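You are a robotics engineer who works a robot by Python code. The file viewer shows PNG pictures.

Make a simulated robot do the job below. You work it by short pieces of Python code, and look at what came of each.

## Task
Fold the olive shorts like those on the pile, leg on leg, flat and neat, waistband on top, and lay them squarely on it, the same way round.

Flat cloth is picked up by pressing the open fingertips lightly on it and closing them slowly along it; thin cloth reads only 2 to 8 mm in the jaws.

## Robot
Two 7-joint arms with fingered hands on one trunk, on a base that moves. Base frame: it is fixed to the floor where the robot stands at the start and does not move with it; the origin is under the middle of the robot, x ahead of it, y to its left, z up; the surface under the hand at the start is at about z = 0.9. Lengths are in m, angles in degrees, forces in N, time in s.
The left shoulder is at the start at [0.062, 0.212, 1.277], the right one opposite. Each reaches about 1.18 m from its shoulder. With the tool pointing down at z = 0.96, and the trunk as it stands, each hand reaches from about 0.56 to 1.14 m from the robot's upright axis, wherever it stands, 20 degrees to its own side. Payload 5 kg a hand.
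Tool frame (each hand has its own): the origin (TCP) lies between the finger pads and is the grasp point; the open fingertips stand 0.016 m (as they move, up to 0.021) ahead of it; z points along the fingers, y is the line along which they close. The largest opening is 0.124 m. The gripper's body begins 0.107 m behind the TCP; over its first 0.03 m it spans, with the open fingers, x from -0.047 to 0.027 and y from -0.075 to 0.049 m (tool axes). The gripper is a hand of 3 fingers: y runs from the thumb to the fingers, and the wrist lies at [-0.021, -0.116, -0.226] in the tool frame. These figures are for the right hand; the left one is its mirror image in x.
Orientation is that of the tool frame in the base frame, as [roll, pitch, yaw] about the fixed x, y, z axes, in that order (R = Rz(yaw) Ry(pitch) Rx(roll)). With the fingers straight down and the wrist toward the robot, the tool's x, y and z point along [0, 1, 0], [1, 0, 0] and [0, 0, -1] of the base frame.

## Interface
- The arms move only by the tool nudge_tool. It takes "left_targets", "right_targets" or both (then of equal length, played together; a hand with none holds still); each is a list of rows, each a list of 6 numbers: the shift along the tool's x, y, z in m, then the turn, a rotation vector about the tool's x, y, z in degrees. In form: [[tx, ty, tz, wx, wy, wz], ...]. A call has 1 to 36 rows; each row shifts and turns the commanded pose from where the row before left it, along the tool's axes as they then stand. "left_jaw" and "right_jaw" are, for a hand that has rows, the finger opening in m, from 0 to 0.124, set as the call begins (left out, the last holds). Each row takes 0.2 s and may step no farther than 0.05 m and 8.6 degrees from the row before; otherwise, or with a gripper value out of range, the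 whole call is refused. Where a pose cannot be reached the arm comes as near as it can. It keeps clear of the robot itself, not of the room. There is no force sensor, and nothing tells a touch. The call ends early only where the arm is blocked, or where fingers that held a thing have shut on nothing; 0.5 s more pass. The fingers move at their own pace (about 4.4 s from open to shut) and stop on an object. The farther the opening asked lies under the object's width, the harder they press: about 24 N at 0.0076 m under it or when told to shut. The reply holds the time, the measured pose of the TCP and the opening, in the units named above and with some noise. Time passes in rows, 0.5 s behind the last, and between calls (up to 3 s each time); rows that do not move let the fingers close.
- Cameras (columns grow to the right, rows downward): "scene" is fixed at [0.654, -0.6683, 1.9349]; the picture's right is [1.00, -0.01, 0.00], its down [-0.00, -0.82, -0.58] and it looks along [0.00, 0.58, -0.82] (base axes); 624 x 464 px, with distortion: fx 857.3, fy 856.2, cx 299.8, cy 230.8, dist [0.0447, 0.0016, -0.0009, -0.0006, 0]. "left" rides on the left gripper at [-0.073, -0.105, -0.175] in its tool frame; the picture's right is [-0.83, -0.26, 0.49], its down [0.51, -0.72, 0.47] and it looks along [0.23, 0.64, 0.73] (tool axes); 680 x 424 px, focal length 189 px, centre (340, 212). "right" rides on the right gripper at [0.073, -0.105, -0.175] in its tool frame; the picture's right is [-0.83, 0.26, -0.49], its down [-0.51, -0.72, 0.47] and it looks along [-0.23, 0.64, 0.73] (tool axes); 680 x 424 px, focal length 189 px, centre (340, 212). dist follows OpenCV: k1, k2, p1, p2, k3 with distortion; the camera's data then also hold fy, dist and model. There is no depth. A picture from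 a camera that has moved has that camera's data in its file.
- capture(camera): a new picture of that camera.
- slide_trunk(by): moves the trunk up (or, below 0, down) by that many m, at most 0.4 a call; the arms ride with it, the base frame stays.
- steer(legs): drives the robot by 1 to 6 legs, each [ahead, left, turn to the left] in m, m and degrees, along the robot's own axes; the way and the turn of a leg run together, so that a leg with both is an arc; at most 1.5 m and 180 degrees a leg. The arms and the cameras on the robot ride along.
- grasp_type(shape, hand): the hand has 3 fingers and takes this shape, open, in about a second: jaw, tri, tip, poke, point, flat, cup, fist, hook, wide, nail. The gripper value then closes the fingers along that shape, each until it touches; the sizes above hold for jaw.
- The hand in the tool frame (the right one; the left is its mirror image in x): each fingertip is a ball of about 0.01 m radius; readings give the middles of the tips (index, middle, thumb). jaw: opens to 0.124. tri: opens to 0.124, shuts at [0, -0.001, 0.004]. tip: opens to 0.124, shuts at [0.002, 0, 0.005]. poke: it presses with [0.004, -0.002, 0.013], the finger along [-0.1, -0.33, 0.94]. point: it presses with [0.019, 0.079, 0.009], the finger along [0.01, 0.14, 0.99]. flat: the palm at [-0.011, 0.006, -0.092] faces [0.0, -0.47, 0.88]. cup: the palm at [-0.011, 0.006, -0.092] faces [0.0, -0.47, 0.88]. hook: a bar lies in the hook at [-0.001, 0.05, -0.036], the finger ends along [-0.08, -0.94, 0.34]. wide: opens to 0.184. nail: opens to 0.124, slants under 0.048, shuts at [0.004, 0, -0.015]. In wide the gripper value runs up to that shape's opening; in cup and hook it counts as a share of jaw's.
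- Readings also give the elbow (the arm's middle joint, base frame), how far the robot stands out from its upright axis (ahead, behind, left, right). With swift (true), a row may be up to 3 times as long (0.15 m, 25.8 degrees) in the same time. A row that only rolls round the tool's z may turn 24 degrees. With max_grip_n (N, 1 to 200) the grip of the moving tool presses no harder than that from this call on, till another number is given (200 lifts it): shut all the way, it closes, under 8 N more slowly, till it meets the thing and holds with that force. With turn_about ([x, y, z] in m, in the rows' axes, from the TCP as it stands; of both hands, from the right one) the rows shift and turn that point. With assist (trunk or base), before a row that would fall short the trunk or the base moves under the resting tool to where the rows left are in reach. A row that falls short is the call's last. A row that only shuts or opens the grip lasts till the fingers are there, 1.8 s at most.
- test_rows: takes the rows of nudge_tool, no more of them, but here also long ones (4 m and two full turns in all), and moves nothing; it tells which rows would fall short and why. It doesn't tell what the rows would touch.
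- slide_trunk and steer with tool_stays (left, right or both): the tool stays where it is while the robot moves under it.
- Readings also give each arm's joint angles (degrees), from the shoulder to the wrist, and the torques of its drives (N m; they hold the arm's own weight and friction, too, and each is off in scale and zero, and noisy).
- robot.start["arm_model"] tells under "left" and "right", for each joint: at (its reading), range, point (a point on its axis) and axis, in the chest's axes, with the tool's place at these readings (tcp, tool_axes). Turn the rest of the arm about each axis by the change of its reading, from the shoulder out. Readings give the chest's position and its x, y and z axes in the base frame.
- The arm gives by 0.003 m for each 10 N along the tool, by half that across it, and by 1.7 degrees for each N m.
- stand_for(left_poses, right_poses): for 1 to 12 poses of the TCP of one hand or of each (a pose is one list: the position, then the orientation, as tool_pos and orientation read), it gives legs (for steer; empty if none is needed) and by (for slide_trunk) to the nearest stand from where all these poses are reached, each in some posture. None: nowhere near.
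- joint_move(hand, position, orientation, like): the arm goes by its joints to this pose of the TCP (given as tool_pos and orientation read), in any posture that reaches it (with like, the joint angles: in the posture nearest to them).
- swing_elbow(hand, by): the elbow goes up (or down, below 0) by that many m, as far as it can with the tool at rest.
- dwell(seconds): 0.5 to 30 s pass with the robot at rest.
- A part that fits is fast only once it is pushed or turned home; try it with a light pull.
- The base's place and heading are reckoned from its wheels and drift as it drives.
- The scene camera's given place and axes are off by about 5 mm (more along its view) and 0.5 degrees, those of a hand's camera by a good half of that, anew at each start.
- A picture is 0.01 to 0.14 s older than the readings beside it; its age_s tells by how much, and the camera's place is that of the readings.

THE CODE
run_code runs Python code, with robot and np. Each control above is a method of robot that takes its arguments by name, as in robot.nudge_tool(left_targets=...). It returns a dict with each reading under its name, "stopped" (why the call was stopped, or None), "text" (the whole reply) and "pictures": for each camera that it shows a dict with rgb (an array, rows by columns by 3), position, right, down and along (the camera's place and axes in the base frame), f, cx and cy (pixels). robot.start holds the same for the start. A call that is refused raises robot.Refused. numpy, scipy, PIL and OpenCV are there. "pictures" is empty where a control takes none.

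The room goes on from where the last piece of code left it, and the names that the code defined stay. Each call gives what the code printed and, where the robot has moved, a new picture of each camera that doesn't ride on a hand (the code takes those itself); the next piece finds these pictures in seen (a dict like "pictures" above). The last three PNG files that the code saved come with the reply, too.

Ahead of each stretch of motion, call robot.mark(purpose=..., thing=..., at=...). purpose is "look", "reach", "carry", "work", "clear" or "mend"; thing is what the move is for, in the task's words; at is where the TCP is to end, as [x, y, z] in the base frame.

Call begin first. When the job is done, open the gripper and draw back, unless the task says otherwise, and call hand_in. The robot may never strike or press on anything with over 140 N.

Request:
begin()

```text
The code runs in /workdir/runs/start0.
clock: 0.0
left_tool_pos: [0.7095, 0.2329, 0.9789]
left_orientation: [179.7, -0.1, 90.1]
left_width: 0.1237
left_shape: jaw
left_fingertips: [[-0.0084, 0.0706, 0.0037], [0.0162, 0.0716, 0.0045], [-0.0006, -0.0715, 0.0019]]
left_joint angles: [50.2, 3.5, 3.0, 117.9, 4.0, -107.2, -1.1]
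left_joint torques: [44.9, 3.0, 3.09, 14.54, 0.11, 0.87, 0.09]
left_elbow: [0.307, 0.243, 0.8661]
right_tool_pos: [0.6655, -0.2883, 1.1208]
right_orientation: [179.9, 0.0, 89.6]
right_width: 0.1237
right_shape: jaw
right_fingertips: [[0.0089, 0.0717, 0.0039], [-0.0163, 0.072, 0.0052], [-0.0001, -0.0722, 0.0013]]
right_joint angles: [76.1, 57.4, -33.9, 123.2, -124.6, 95.3, -134.0]
right_joint torques: [40.43, 17.45, 9.77, 0.7, -1.01, -1.24, -0.42]
right_elbow: [0.298, -0.6041, 1.1331]
trunk travel left (down, up): [-0.468, 0.095]
robot x, y, heading: [0.0005, 0.002, -0.2]
stands out: [0.8, 0.26, 0.32, 0.7]
chest position: [0.0439, 0.0, 1.2852]
chest axes: [[0.9154, 0.0, -0.4026], [0.0, 1.0, 0.0], [0.4026, 0.0, 0.9154]]
at 0 s; pictures: scene
```

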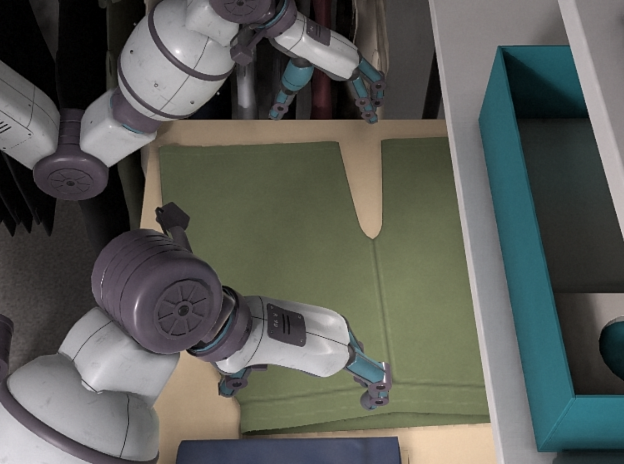

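```python
from PIL import Image
import json
print(robot.start.keys())
def save(p,name,scale=1):
    im=Image.fromarray(p['rgb'].astype(np.uint8))
    if scale!=1: im=im.resize((int(im.width*scale),int(im.height*scale)),Image.LANCZOS)
    im.save(name)
P={}
for c in ['scene','left','right']:
    r=robot.capture(camera=c)
    p=r['pictures'][c]; P[c]=p
    print(c,{k:v for k,v in p.items() if k!='rgb'})
    save(p,c+'0.png',2)
print(robot.start['arm_model'])
print(r['text'])
```

```text
dict_keys(['stopped', 'text', 'clock', 'left_tool_pos', 'left_orientation', 'left_width', 'left_shape', 'left_fingertips', 'left_joint angles', 'left_joint torques', 'left_elbow', 'right_tool_pos', 'right_orientation', 'right_width', 'right_shape', 'right_fingertips', 'right_joint angles', 'right_joint torques', 'right_elbow', 'trunk travel left (down, up)', 'robot x, y, heading', 'stands out', 'chest position', 'chest axes', 'pictures', 'arm_model'])
scene {'position': array([ 0.654 , -0.6683,  1.9349]), 'right': array([ 1.    , -0.0054,  0.    ]), 'down': array([-0.0044, -0.8177, -0.5757]), 'along': array([ 0.0031,  0.5756, -0.8177]), 'f': 857.3, 'cx': 299.8, 'cy': 230.8, 'fy': 856.2, 'dist': array([ 0.0447,  0.0016, -0.0009, -0.0006,  0.    ]), 'model': 'radial', 'age_s': 0.077}
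left {'position': array([0.6031, 0.1584, 1.1528]), 'right': array([-0.2574, -0.8297, -0.4953]), 'down': array([-0.721 ,  0.5062, -0.4732]), 'along': array([ 0.6433,  0.2354, -0.7286]), 'f': 189.4, 'cx': 340.0, 'cy': 212.0, 'age_s': 0.034}
right {'position': array([ 0.5603, -0.2136,  1.2966]), 'right': array([ 0.2564, -0.8312,  0.4932]), 'down': array([-0.7248, -0.503 , -0.4708]), 'along': array([ 0.6394, -0.2368, -0.7315]), 'f': 189.4, 'cx': 340.0, 'cy': 212.0, 'age_s': 0.039}
{'left': {'at': [50.18, 3.52, 2.98, 117.91, 4.01, -107.19, -1.09], 'range': [[-66.0, 170.0], [-23.0, 147.0], [-147.0, 147.0], [2.0, 144.0], [-164.0, 164.0], [-115.0, 115.0], [-172.0, 172.0]], 'point': [[0.02, 0.1279, 0.0], [0.02, 0.2117, 0.0], [0.13, 0.2205, -0.0917], [0.4096, 0.243, -0.2782], [0.4735, 0.2482, -0.1472], [0.5348, 0.2534, 0.1467], [0.5829, 0.2535, 0.1201]], 'axis': [[0.0, -1.0, 0.0], [0.6404, 0.0, 0.7681], [-0.7666, -0.0614, 0.6392], [0.0804, -0.9968, 0.0007], [-0.2041, -0.0171, -0.9788], [0.012, -0.9998, 0.015], [-0.8749, -0.0032, 0.4844]], 'slides': [False, False, False, False, False, False, False], 'tcp': [0.7324, 0.2328, -0.0121], 'tool_axes': [[-0.0028, 1.0, 0.0016], [0.9133, 0.0019, 0.4072], [0.4072, 0.0026, -0.9133]]}, 'right': {'at': [76.05, 57.44, -33.91, 123.25, -124.63, 95.25, -133.99], 'range': [[-66.0, 170.0], [-23.0, 147.0], [-147.0, 147.0], [2.0, 144.0], [-164.0, 164.0], [-115.0, 115.0], [-172.0, 172.0]], 'point': [[0.02, -0.128, 0.0], [0.02, -0.2117, 0.0], [0.095, -0.3327, -0.0186], [0.2935, -0.6042, -0.0372], [0.3591, -0.5228, 0.0644], [0.438, -0.3086, 0.2596], [0.486, -0.3089, 0.2327]], 'axis': [[0.0, -1.0, 0.0], [-0.241, 0.0, -0.9705], [0.5224, -0.8428, -0.1297], [-0.5444, -0.4467, 0.71], [0.2625, 0.7132, 0.65], [-0.3462, 0.6984, -0.6265], [0.8729, -0.005, -0.4879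]], 'slides': [False, False, False, False, False, False, False], 'tcp': [0.635, -0.2883, 0.1], 'tool_axes': [[0.0069, 1.0, 0.0022], [0.915, -0.0072, 0.4035], [0.4035, -0.0008, -0.915]]}}
taken
at 0 s; pictures: scene0.png, left0.png, right0.png
```

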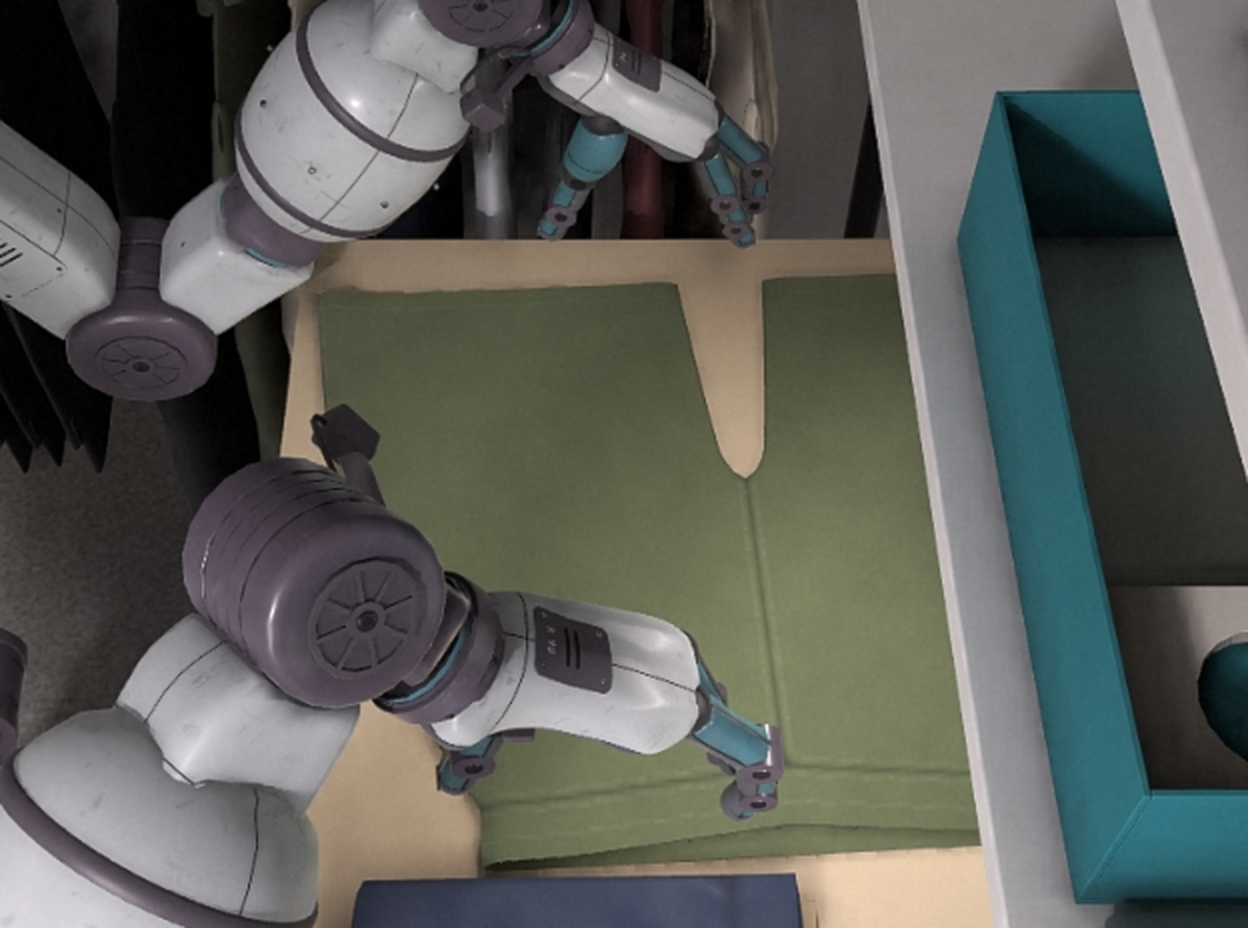

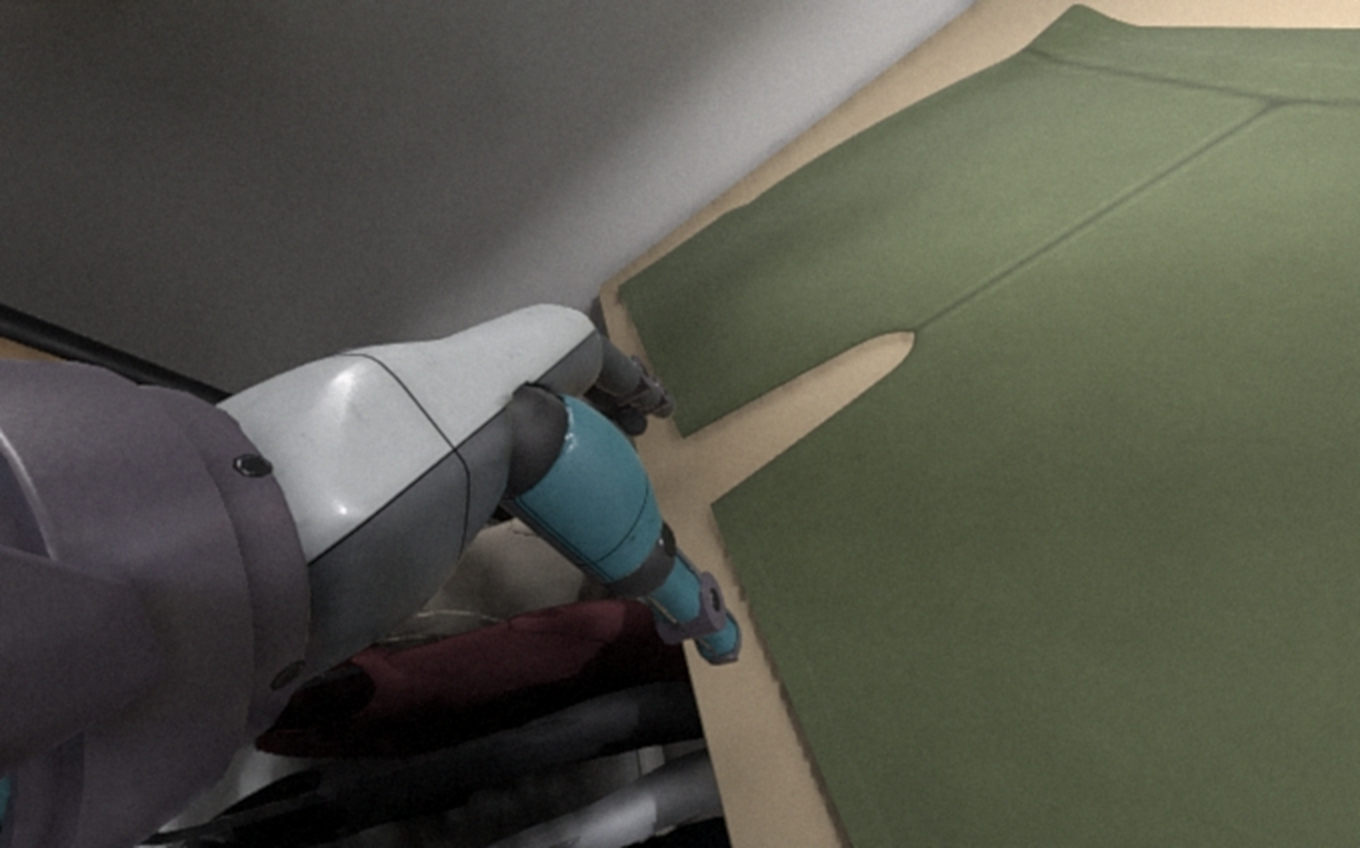

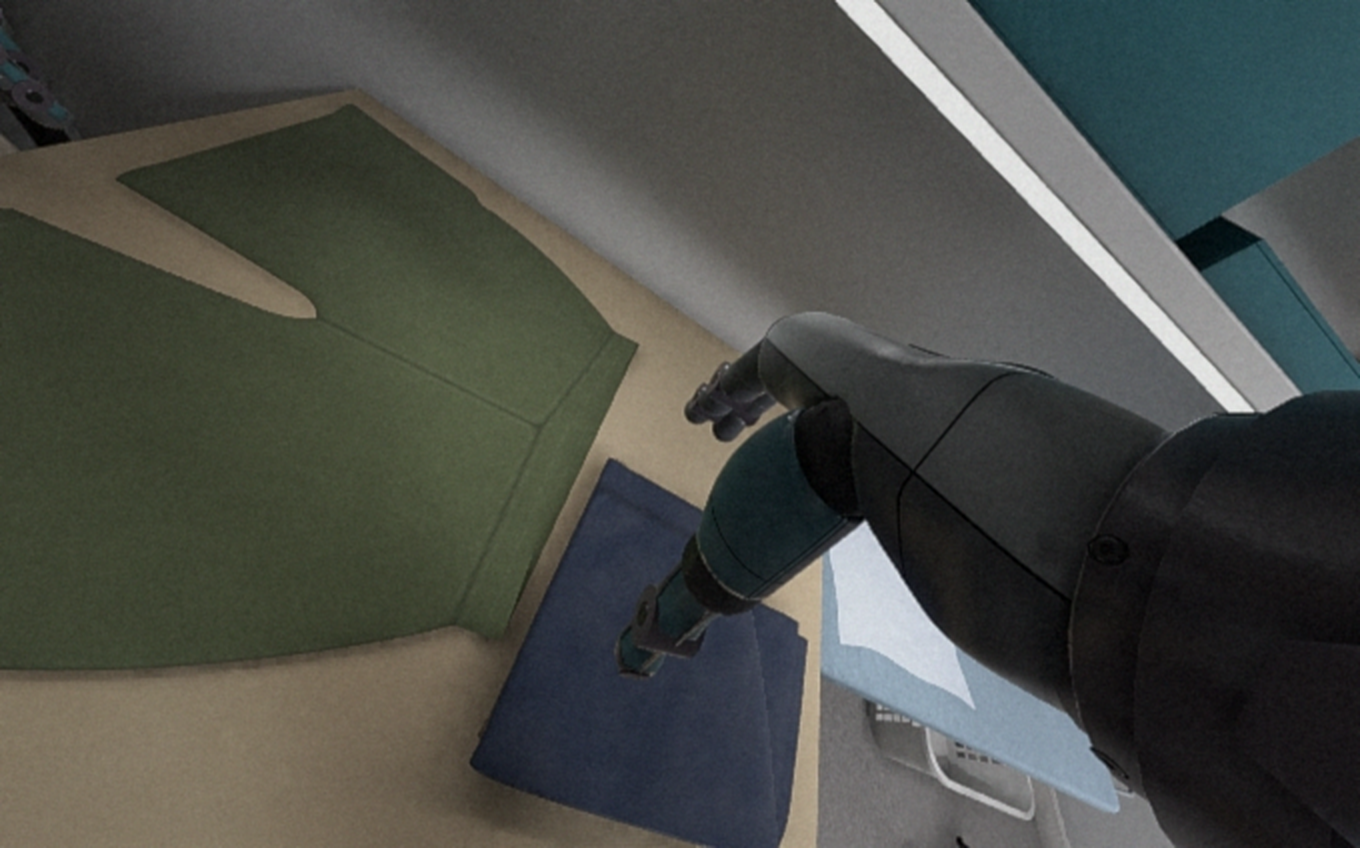

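```python
import cv2
from scipy.spatial.transform import Rotation as Rot
def proj(p,X):
    X=np.asarray(X,float); d=X-p['position']
    x=d@p['right']; y=d@p['down']; z=d@p['along']
    z=np.where(z>1e-3,z,np.nan)
    a=x/z;b=y/z
    if 'dist' in p:
        k1,k2,p1,p2,k3=p['dist']; r2=a*a+b*b; s=1+k1*r2+k2*r2**2+k3*r2**3
        a,b=a*s+2*p1*a*b+p2*(r2+2*a*a), b*s+p1*(r2+2*b*b)+2*p2*a*b
    return np.stack([p['cx']+p['f']*a,p['cy']+p.get('fy',p['f'])*b],-1)
def ray(p,u,v):
    a=(u-p['cx'])/p['f']; b=(v-p['cy'])/p.get('fy',p['f'])
    if 'dist' in p:
        K=np.array([[p['f'],0,p['cx']],[0,p['fy'],p['cy']],[0,0,1]])
        a,b=cv2.undistortPoints(np.array([[[u,v]]],float),K,p['dist'])[0,0]
    d=a*p['right']+b*p['down']+p['along']; return d/np.linalg.norm(d)
def onz(p,u,v,z):
    d=ray(p,u,v); return p['position']+d*(z-p['position'][2])/d[2]
def tri(*obs):
    A=np.zeros((3,3));b=np.zeros(3)
    for p,u,v in obs:
        d=ray(p,u,v);M=np.eye(3)-np.outer(d,d);A+=M;b+=M@p['position']
    X=np.linalg.solve(A,b)
    return X,[float(np.linalg.norm(np.cross(X-p['position'],ray(p,u,v)))) for p,u,v in obs]
def ortho(p,z,name=None,xr=(0.35,1.2),yr=(-0.7,0.4),res=0.001,gain=1.0,grid=0.05):
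    # image up = +x, image left = +y
    xs=np.arange(xr[1],xr[0],-res); ys=np.arange(yr[1],yr[0],-res)
    Xg,Yg=np.meshgrid(xs,ys,indexing='ij')
    uv=proj(p,np.stack([Xg,Yg,np.full_like(Xg,z)],-1)); uv=np.nan_to_num(uv,nan=-1e3).astype(np.float32)
    im=cv2.remap(p['rgb'].astype(np.uint8),uv[...,0],uv[...,1],cv2.INTER_CUBIC)
    im=np.clip(im.astype(float)*gain,0,255).astype(np.uint8).copy()
    if grid:
        ov=im.copy()
        for x in np.arange(np.ceil(xr[0]/grid)*grid,xr[1],grid):
            r=int(round((xr[1]-x)/res)); cv2.line(ov,(0,r),(im.shape[1],r),(255,255,255),1); cv2.putText(im,'%.2f'%x,(2,r-2),0,0.4,(255,255,0),1);cv2.putText(ov,'%.2f'%x,(2,r-2),0,0.4,(255,255,0),1)
        for y in np.arange(np.ceil(yr[0]/grid)*grid,yr[1],grid):
            c=int(round((yr[1]-y)/res)); cv2.line(ov,(c,0),(c,im.shape[0]),(255,255,255),1); cv2.putText(im,'%.2f'%y,(c+2,12),0,0.35,(255,255,0),1);cv2.putText(ov,'%.2f'%y,(c+2,12),0,0.35,(255,255,0),1)
        im=cv2.addWeighted(ov,0.25,im,0.75,0)
    if name: Image.fromarray(im).save(name)
    return im
S,L,R=P['scene'],P['left'],P['right']
print('crotch',tri((S,372.5,239),(L,457.5,165.5),(R,158.5,158.5)))
print('near leg inner hem',tri((S,338.5,141.5),(L,355.5,252),(R,4,104)))
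print('far leg inner hem',tri((S,381.5,140.5),(L,341,218),(R,58.5,89.5)))
print('far leg outer hem',tri((L,309,145),(R,175.5,51.5)))
print('far waist',tri((L,539,2),(R,319,172)))
print('near waist',tri((S,241,433),(R,252,319)))
print('seam T',tri((S,392,383),(L,637,51),(R,270,213)))
print('pile nearleft',tri((S,181,441),(R,235,382)))
print('pile farleft',tri((S,397.5,437),(R,305.5,229.5)))
for c in P: ortho(P[c],0.9,'o_'+c+'.png',gain=1.4)
```

```text
crotch (array([0.77430137, 0.0454569 , 0.90480331]), [0.010638021485753327, 0.007687812092758297, 0.005349606507394522])
near leg inner hem (array([0.72803931, 0.22844131, 0.91173233]), [0.00889774589657439, 0.007028848422934242, 0.005323523073828398])
far leg inner hem (array([0.79606465, 0.2299154 , 0.91264284]), [0.009220918288756312, 0.00831060675226568, 0.00699292028180168])
far leg outer hem (array([1.09473191, 0.2588687 , 0.90197151]), [0.00015010417488296504, 0.00015010417488276183])
far waist (array([ 0.98708187, -0.23480232,  0.91436242]), [0.0010431436656693396, 0.0010431436656694096])
near waist (array([ 0.58886286, -0.25708189,  0.91677663]), [0.005998327438133583, 0.005998327438133573])
seam T (array([ 0.78803172, -0.18301343,  0.90340782]), [0.011181979265834453, 0.008398572603114307, 0.004089067987725985])
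pile nearleft (array([ 0.51583348, -0.27282682,  0.92735312]), [0.0047939500859223065, 0.004793950085922441])
pile farleft (array([ 0.77719819, -0.2703574 ,  0.93541939]), [0.0029301649116158053, 0.0029301649116156552])
at 0 s; pictures: o_scene.png, o_left.png, o_right.png
```

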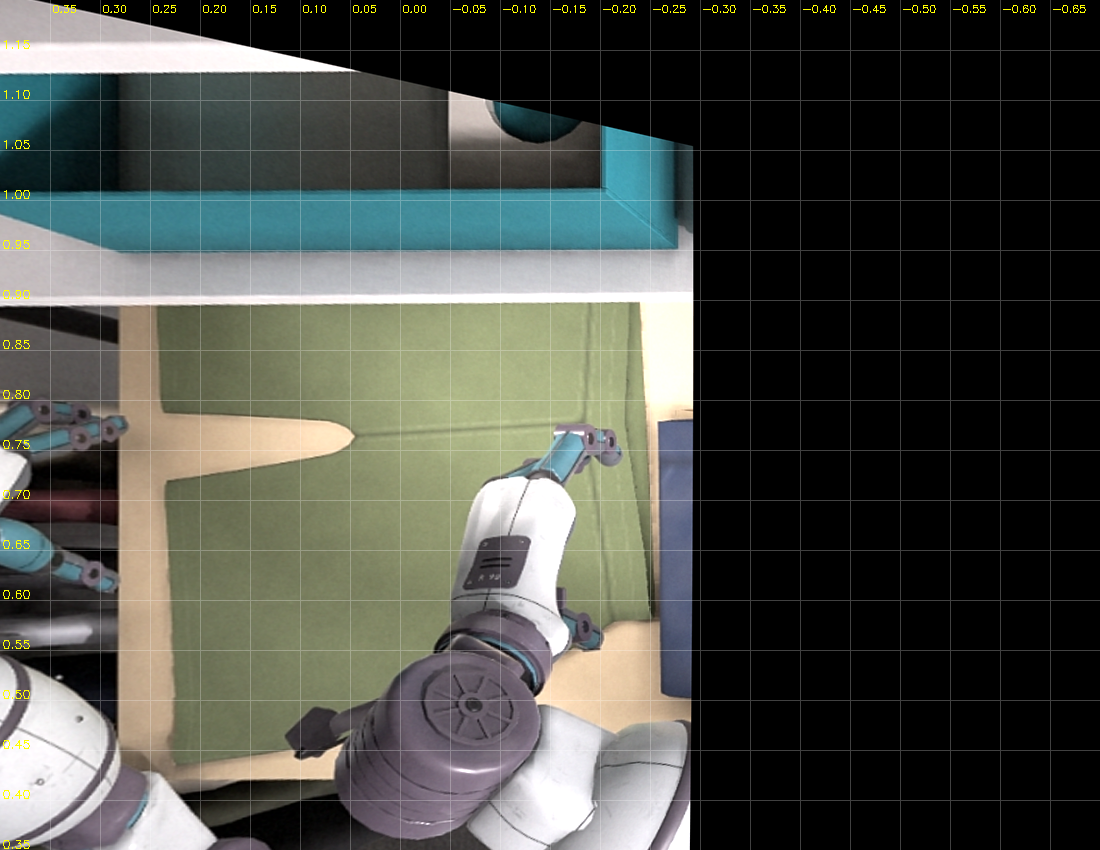

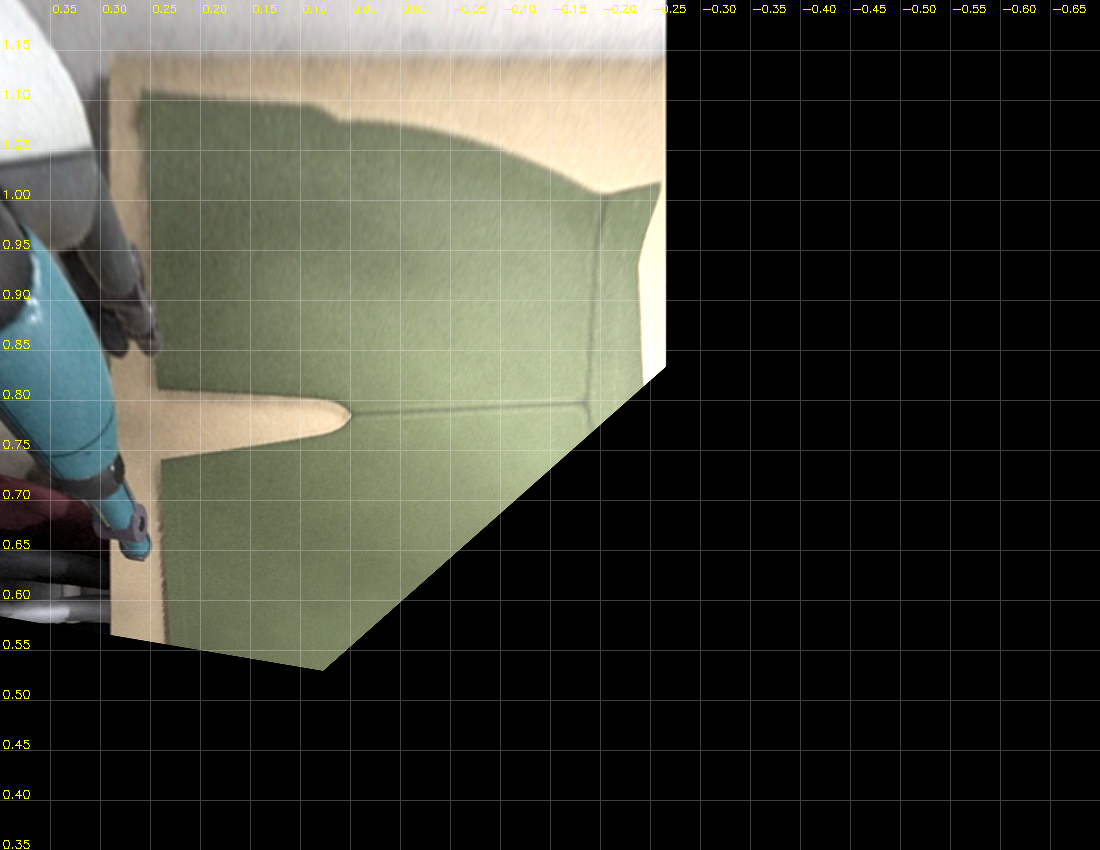

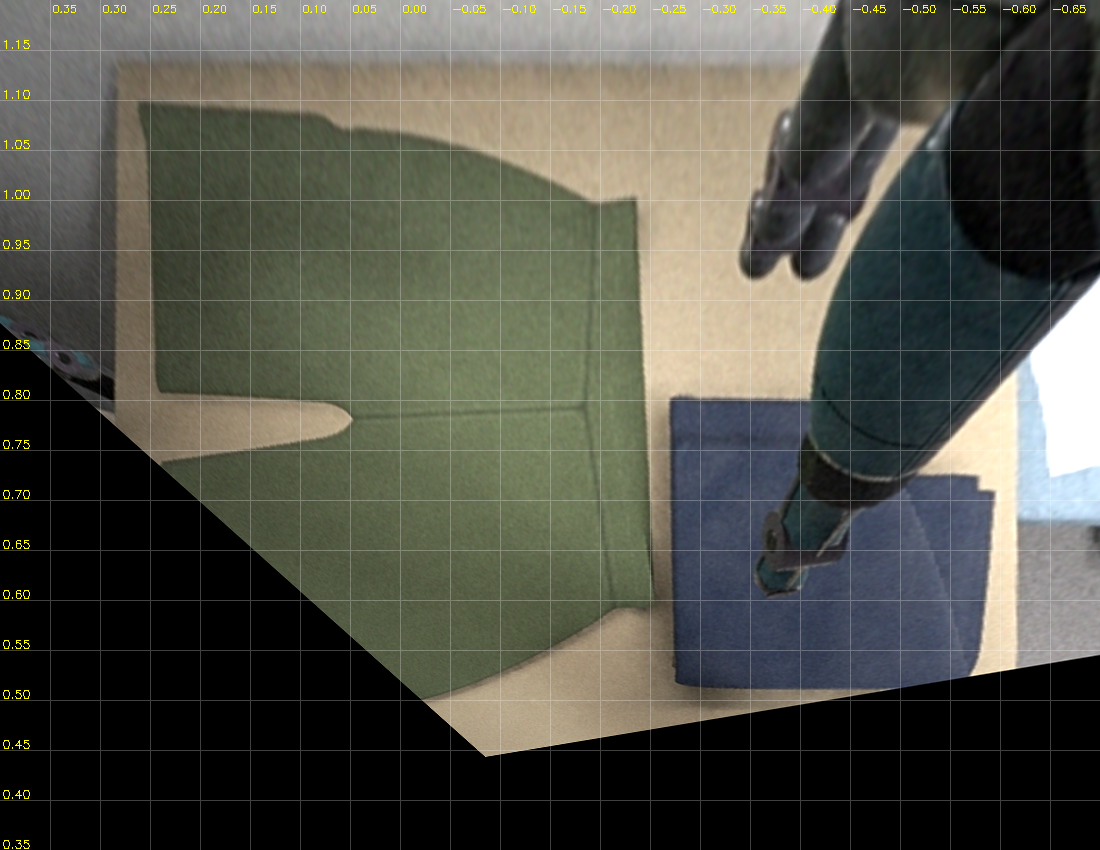

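```python
def cap(c,n=6):
    acc=None
    for i in range(n):
        p=robot.capture(camera=c)['pictures'][c]
        acc=p['rgb'].astype(float) if acc is None else acc+p['rgb']
    p=dict(p); p['rgb']=acc/n; return p
def crop(p,box,scale,name,gamma=1.0,gain=1.0):
    a=np.clip(255*(p['rgb']*gain/255.)**gamma,0,255).astype(np.uint8)
    im=Image.fromarray(a).crop(box); im=im.resize((im.width*scale,im.height*scale),Image.BICUBIC); im.save(name)
P0={c:cap(c,10) for c in ['scene','left','right']}
S,L,R=P0['scene'],P0['left'],P0['right']
crop(R,(200,140,440,424),4,'a.png',0.7,1.3)
crop(S,(150,340,510,464),4,'b.png',0.9,1.1)
crop(L,(0,0,680,424),2,'c.png',0.55,1.1)
def plane(p,a,b):
    n=np.cross(ray(p,*a),ray(p,*b)); n/=np.linalg.norm(n); return n,n@p['position']
def line2(pl1,pl2):
    out=[]
    for y in (-0.4,0,0.3):
        A=np.array([pl1[0],pl2[0],[0,1,0]]); out.append(np.linalg.solve(A,[pl1[1],pl2[1],y]))
    return np.round(out,3)
print('shelf front lower',line2(plane(S,(429,0),(497,463)),plane(R,(418,0),(612,205))))
print('shelf front lower b',line2(plane(S,(429,0),(497,463)),plane(R,(437,0),(627,205))))
print('shelf front upper',line2(plane(S,(433,0),(504,463)),plane(R,(484,0),(648,197))))
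print(robot.capture(camera='scene')['text'])
```

```text
shelf front lower [[ 0.805 -0.4    1.296]
 [ 0.803  0.     1.297]
 [ 0.801  0.3    1.298]]
shelf front lower b [[ 0.803 -0.4    1.304]
 [ 0.801  0.     1.304]
 [ 0.8    0.3    1.303]]
shelf front upper [[ 0.804 -0.4    1.321]
 [ 0.801  0.     1.323]
 [ 0.799  0.3    1.324]]
taken
at 0 s; pictures: a.png, b.png, c.png
```

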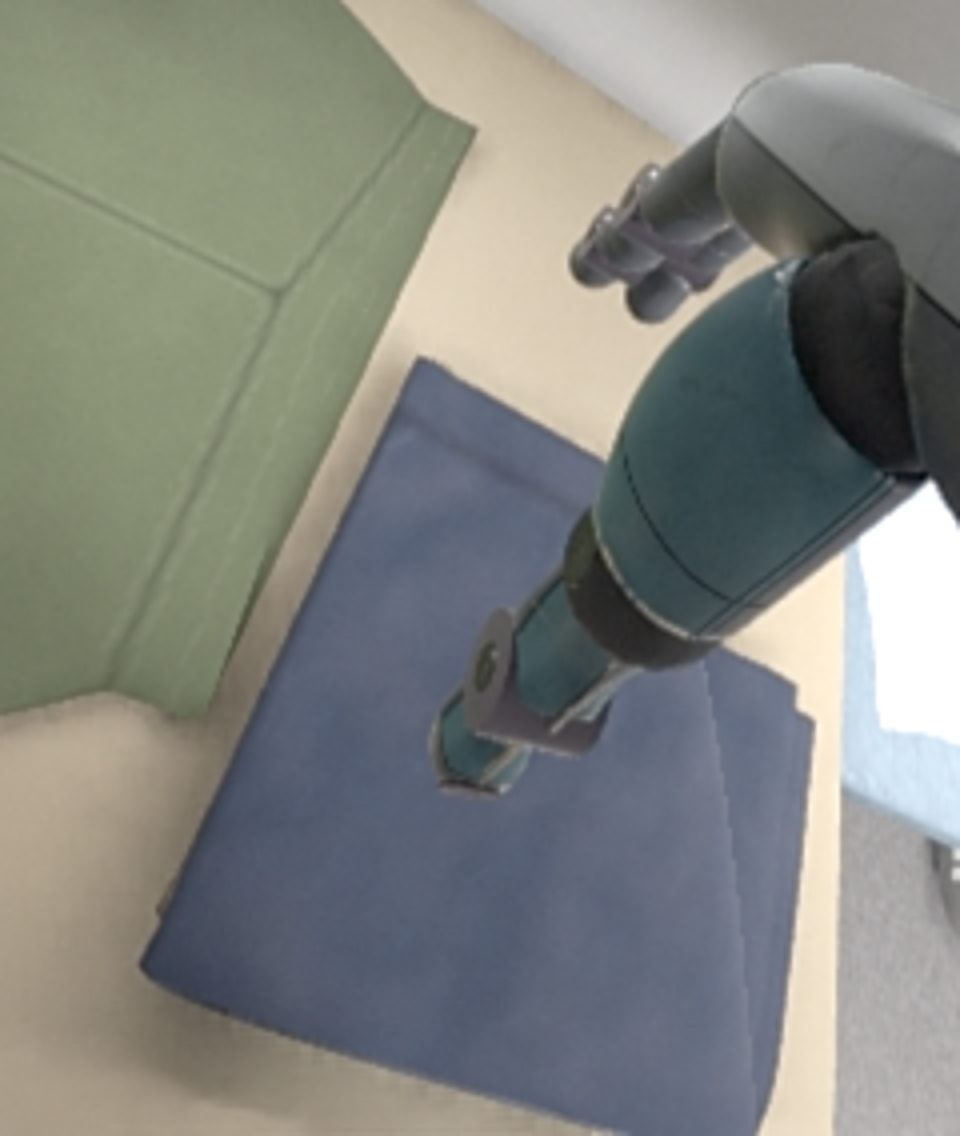

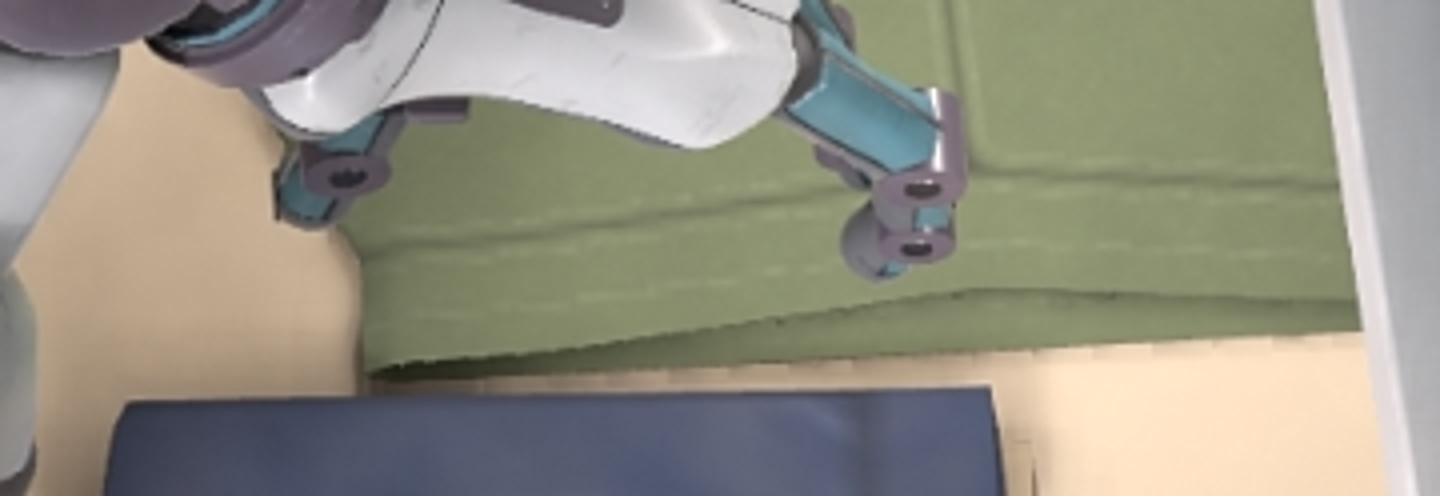

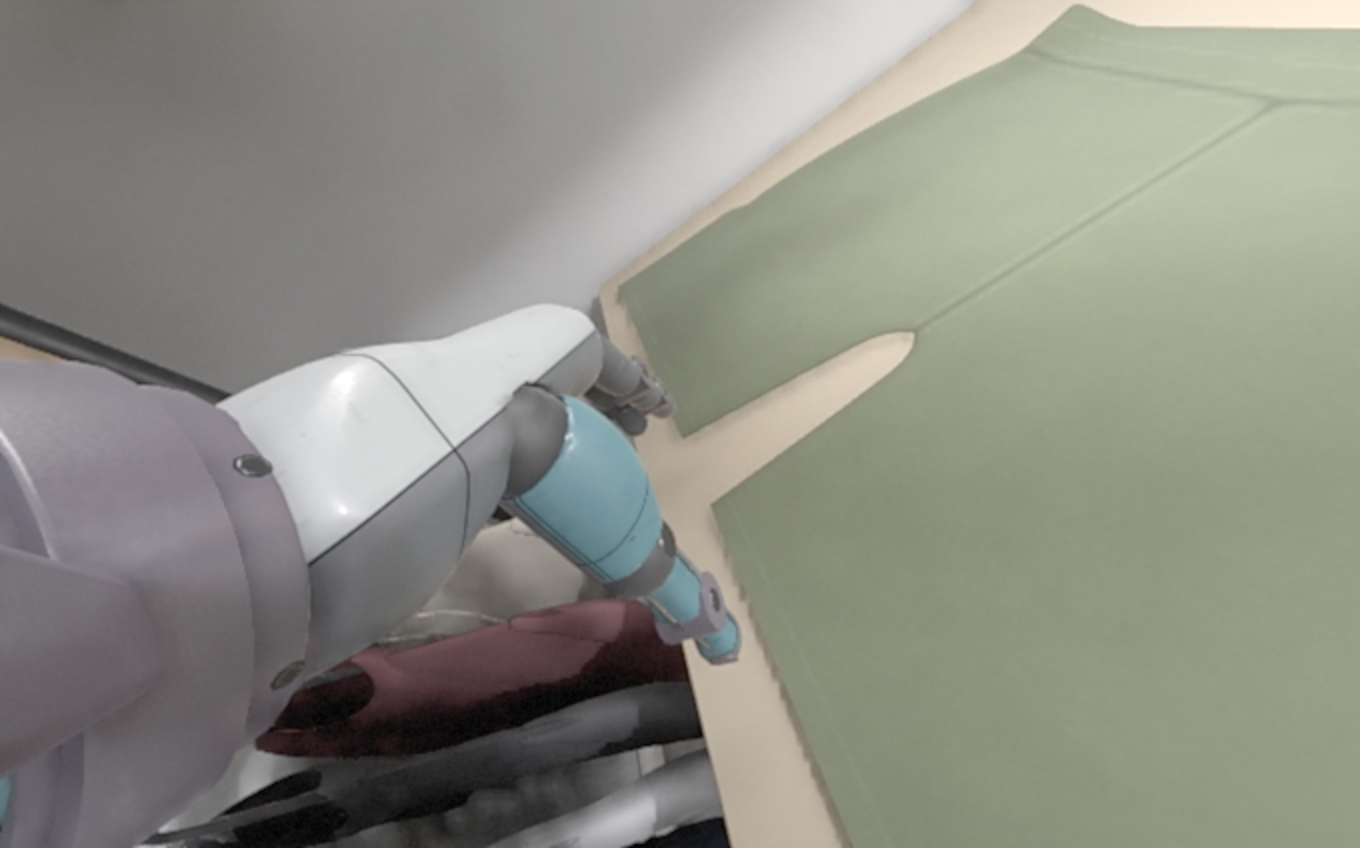

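```python
st=robot.start
def RM(o): return Rot.from_euler('xyz',o,degrees=True).as_matrix()
def tips(r,h): return np.array(r[h+'_tool_pos'])+np.array(r[h+'_fingertips'])@RM(r[h+'_orientation']).T
def overlay(p,pts,box,scale,name,gamma=0.8,rad=None):
    a=np.clip(255*(p['rgb']/255.)**gamma,0,255).astype(np.uint8)
    im=np.array(Image.fromarray(a).crop(box).resize(((box[2]-box[0])*scale,(box[3]-box[1])*scale),Image.BICUBIC))
    for X in pts:
        uv=proj(p,X)
        if np.any(np.isnan(uv)): continue
        c=(int(round((uv[0]+0.5-box[0])*scale)),int(round((uv[1]+0.5-box[1])*scale)))
        rr=3 if rad is None else int(rad*p['f']/((X-p['position'])@p['along'])*scale)
        cv2.circle(im,c,rr,(255,0,0),1)
    if name: Image.fromarray(im).save(name)
    return im
T=np.vstack([tips(st,'left'),tips(st,'right')]); print(T, proj(S,T))
a=overlay(S,T,(250,50,410,150),7,None,rad=0.01); b=overlay(S,T,(200,340,400,430),6,None,rad=0.01)
Image.fromarray(np.vstack([np.pad(a,((0,0),(0,80),(0,0))),b])).save('a.png')
a=overlay(L,T,(290,160,400,350),6,None,0.6,rad=0.01); b=overlay(R,T,(290,160,400,350),6,None,0.6,rad=0.01)
Image.fromarray(np.hstack([a,b])).save('b.png')
crop(R,(0,0,680,424),2,'c.png',0.6,1.1)
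```

```text
[[ 0.78013295  0.22462909  0.97555505]
 [ 0.78109418  0.24923216  0.97480324]
 [ 0.63801208  0.2321792   0.97662461]
 [ 0.73726708 -0.27990082  1.11702515]
 [ 0.73739342 -0.30510232  1.11572567]
 [ 0.59330344 -0.28789597  1.11937399]] [[379.96835693 113.00825348]
 [379.62116397 101.45416766]
 [286.04266679 109.25083354]
 [377.83928878 377.61252115]
 [379.31631584 400.74298296]
 [238.95079049 384.42532866]]
at 0 s; pictures: a.png, b.png, c.png
```

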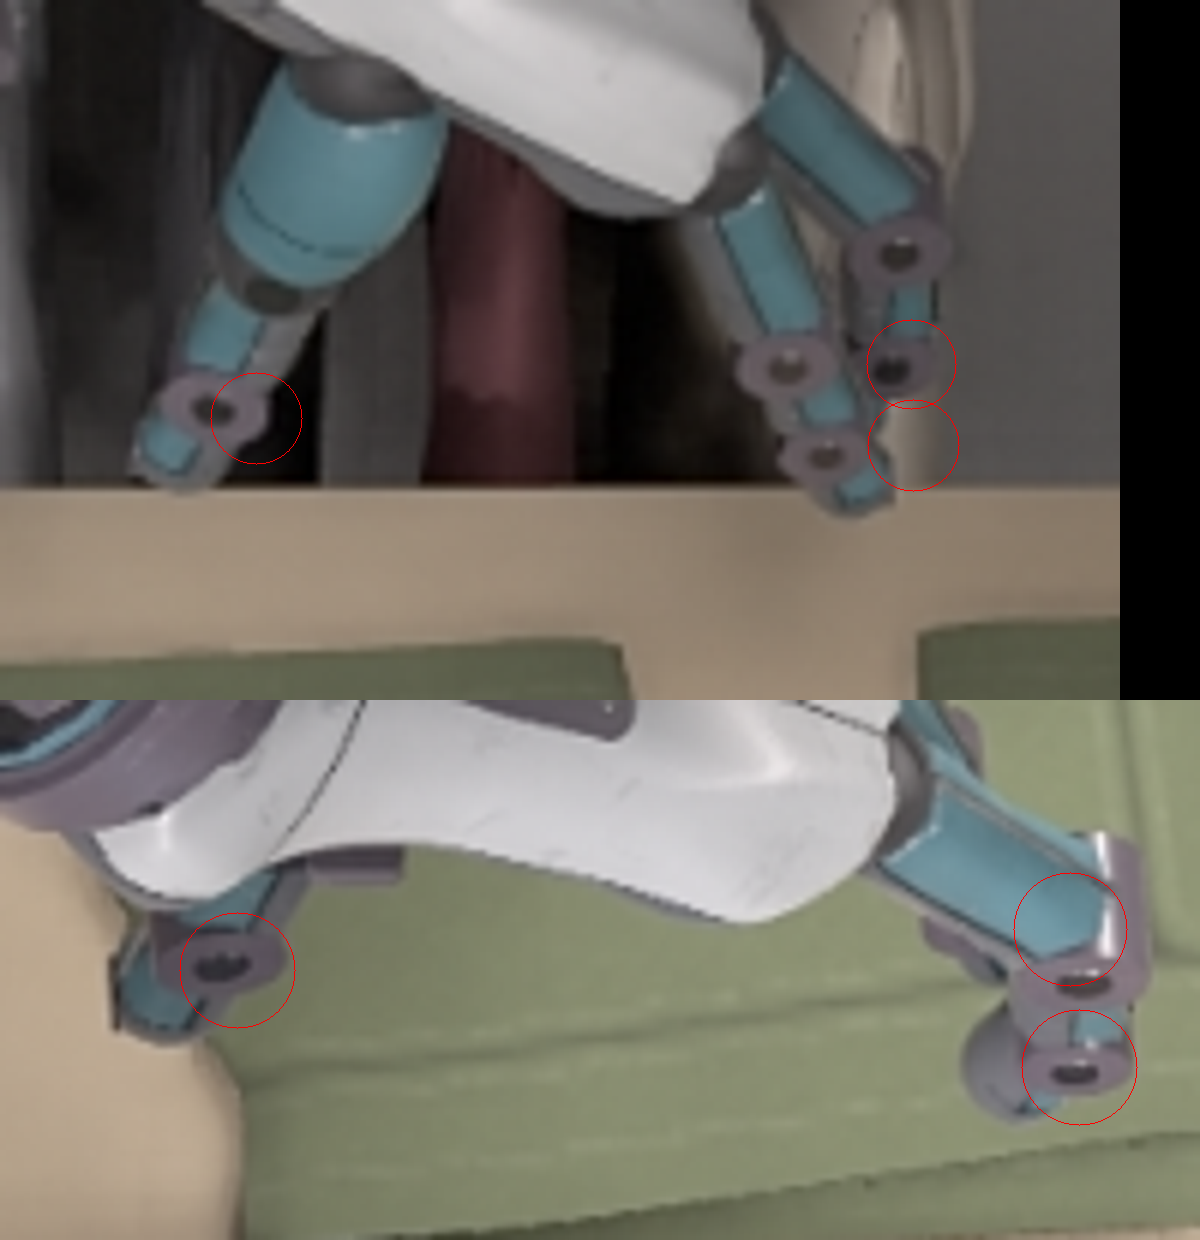

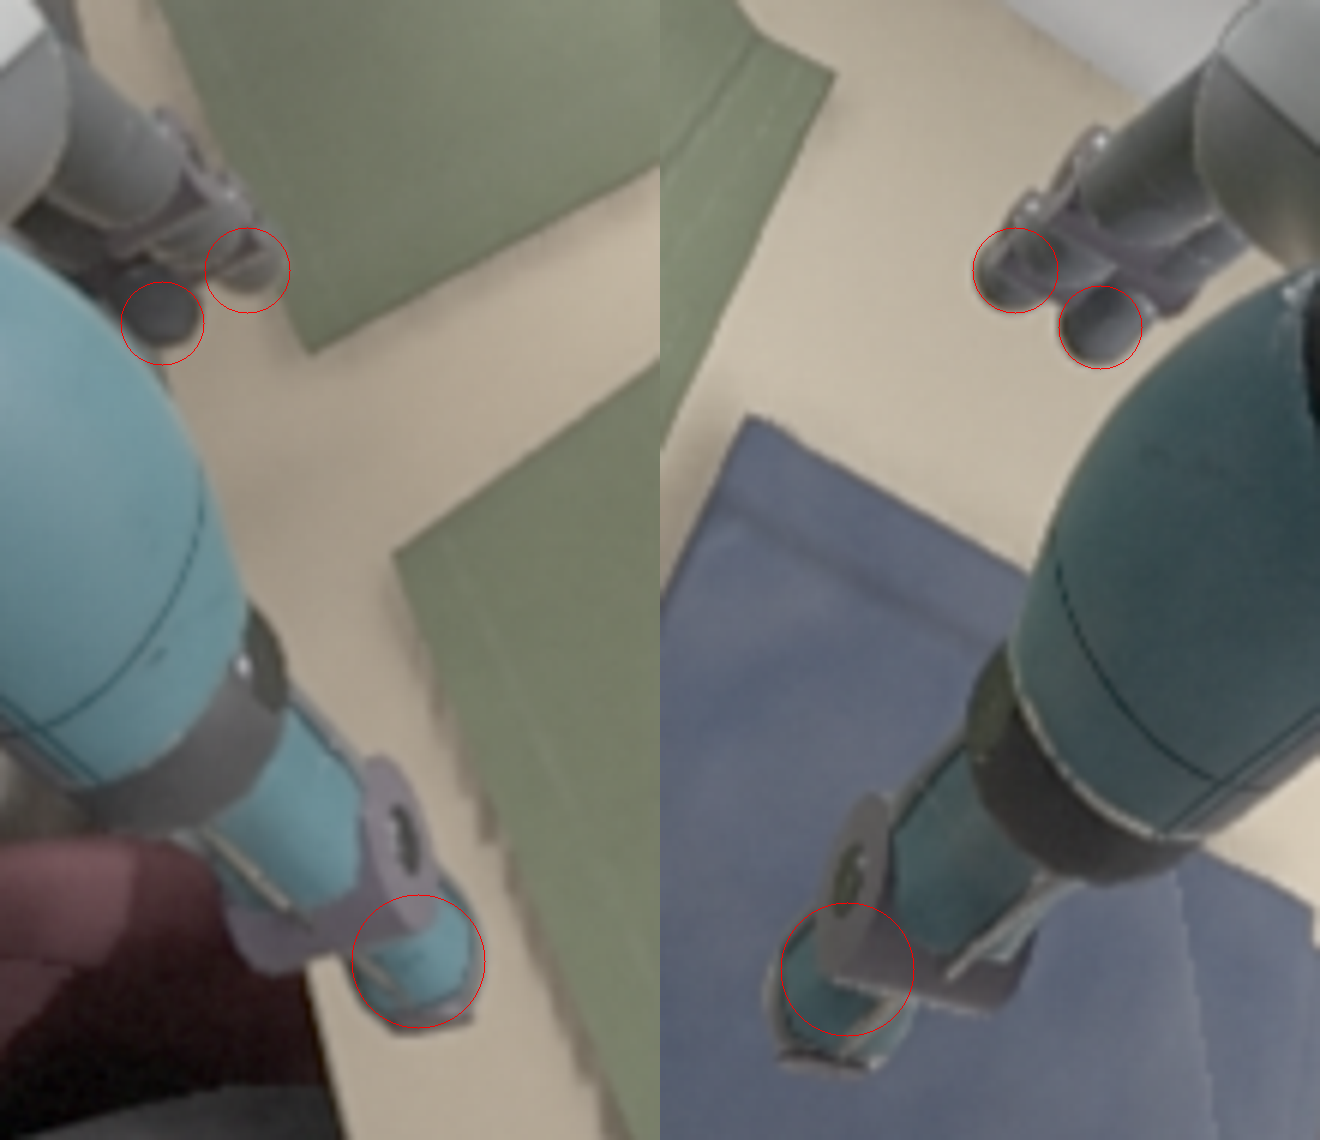

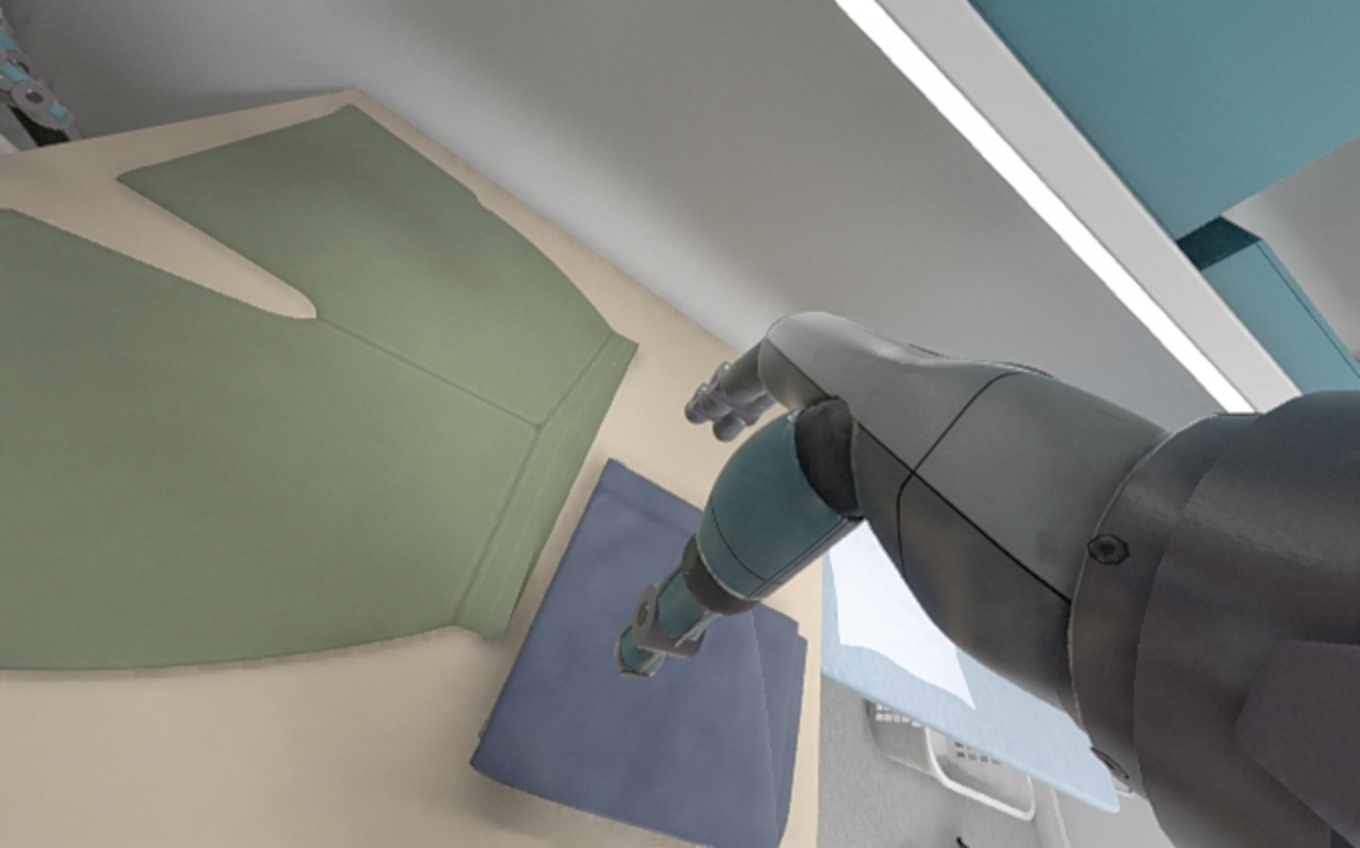

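```python
from scipy.optimize import least_squares
def adj(p,d):
    q=dict(p); B=np.stack([p['right'],p['down'],p['along']],1)
    B2=B@Rot.from_rotvec(d[3:6]).as_matrix()
    q['position']=p['position']+B@d[:3]; q['right'],q['down'],q['along']=B2.T; return q
pts={'crotch':[('S',372.3,238.6),('L',457.3,165.3),('R',158,158.3)],
'nih':[('S',338.3,141.2),('L',355,251.8)],
'fih':[('S',381,140),('L',341.3,218.3),('R',58,89)],
'foh':[('L',309,144.5),('R',175.3,51.3)],
'fw':[('L',538.5,1.8),('R',318.6,171.6)],
'fwb':[('L',514,25),('R',306,165.5)],
'nw':[('S',241,433),('R',251.3,318.6)],
'T':[('S',392,381.5),('L',637,50.5),('R',269.3,212.5)],
'pfl':[('S',397.2,436.5),('R',304.6,228.7)],
'tcorner':[('L',299.5,148),('R',177,44.5)]}
tipobs=[(T[2],'S',274.9,113.4),(T[0],'S',370.9,116.9),(T[4],'S',368.7,399.8),(T[5],'S',227.8,387.8)]
names=list(pts); C0={'S':S,'L':L,'R':R}
X0=np.array([tri(*[(C0[c],u,v) for c,u,v in pts[n]])[0] for n in names])
def res(x):
    C={c:adj(C0[c],x[6*i:6*i+6]) for i,c in enumerate('SLR')}; X=x[18:].reshape(-1,3); r=[]
    for n,Xi in zip(names,X):
        for c,u,v in pts[n]: r+=list((proj(C[c],Xi)-[u,v])/0.7)
    for Xi,c,u,v in tipobs: r+=list((proj(C[c],Xi)-[u,v])/2.5)
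    r+=list(x[0:3]/[0.005,0.005,0.008])+list(x[3:6]/np.radians(0.5))
    for k in (6,12): r+=list(x[k:k+3]/0.0035)+list(x[k+3:k+6]/np.radians(0.4))
    return np.array(r)
sol=least_squares(res,np.r_[np.zeros(18),X0.ravel()])
D={c:sol.x[6*i:6*i+6] for i,c in enumerate(['scene','left','right'])}
for c in D: print(c,np.round(D[c][:3],4),np.round(np.degrees(D[c][3:]),2))
for n,X in zip(names,sol.x[18:].reshape(-1,3)): print(n,np.round(X,4))
print(np.round(sol.fun,1))
Sa,La,Ra=adj(S,D['scene']),adj(L,D['left']),adj(R,D['right'])
ortho(Sa,0.906,'a.png',gain=1.2); ortho(Ra,0.906,'b.png',gain=1.5); ortho(Ra,0.935,'c.png',gain=2.0,xr=(0.42,0.9),yr=(-0.65,-0.2),res=0.0005)
```

```text
scene [ 0.0022  0.0003 -0.0032] [0.18 0.59 0.12]
left [ 0.0011  0.0025 -0.0025] [0.18 0.03 0.14]
right [-0.0003 -0.0014  0.0004] [-0.08 -0.28 -0.08]
crotch [0.7796 0.0477 0.9028]
nih [0.7369 0.2379 0.9023]
fih [0.8059 0.2393 0.9034]
foh [1.0841 0.2545 0.9081]
fw [ 0.9784 -0.2302  0.9196]
fwb [ 0.9788 -0.1915  0.9107]
nw [ 0.5953 -0.253   0.9092]
T [ 0.7917 -0.1813  0.9036]
pfl [ 0.7893 -0.2649  0.922 ]
tcorner [1.1374 0.2943 0.891 ]
[-0.1  0.   0.1  0.1  0.2 -0.3 -0.2  0.3 -0.3 -0.1  0.4 -0.   0.5  0.2
 -0.2 -0.2 -0.1 -0.  -0.   0.1 -0.  -0.  -0.   0.  -0.3 -0.3 -0.3  0.7
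 -0.   0.   0.  -0.   0.4 -0.5  0.3  0.4  0.5  0.3 -0.3  0.3 -0.1 -0.8
 -0.3 -0.2 -0.1  0.3  0.2 -0.5 -0.7 -0.4 -0.2  1.   0.2 -0.5  0.4  0.1
 -0.4  0.4  1.2  0.2  0.3  0.7 -0.7  0.4  0.1  0.4 -0.1 -0.4  0.1 -0.2
 -0.7 -0.2]
at 0 s; pictures: a.png, b.png, c.png
```

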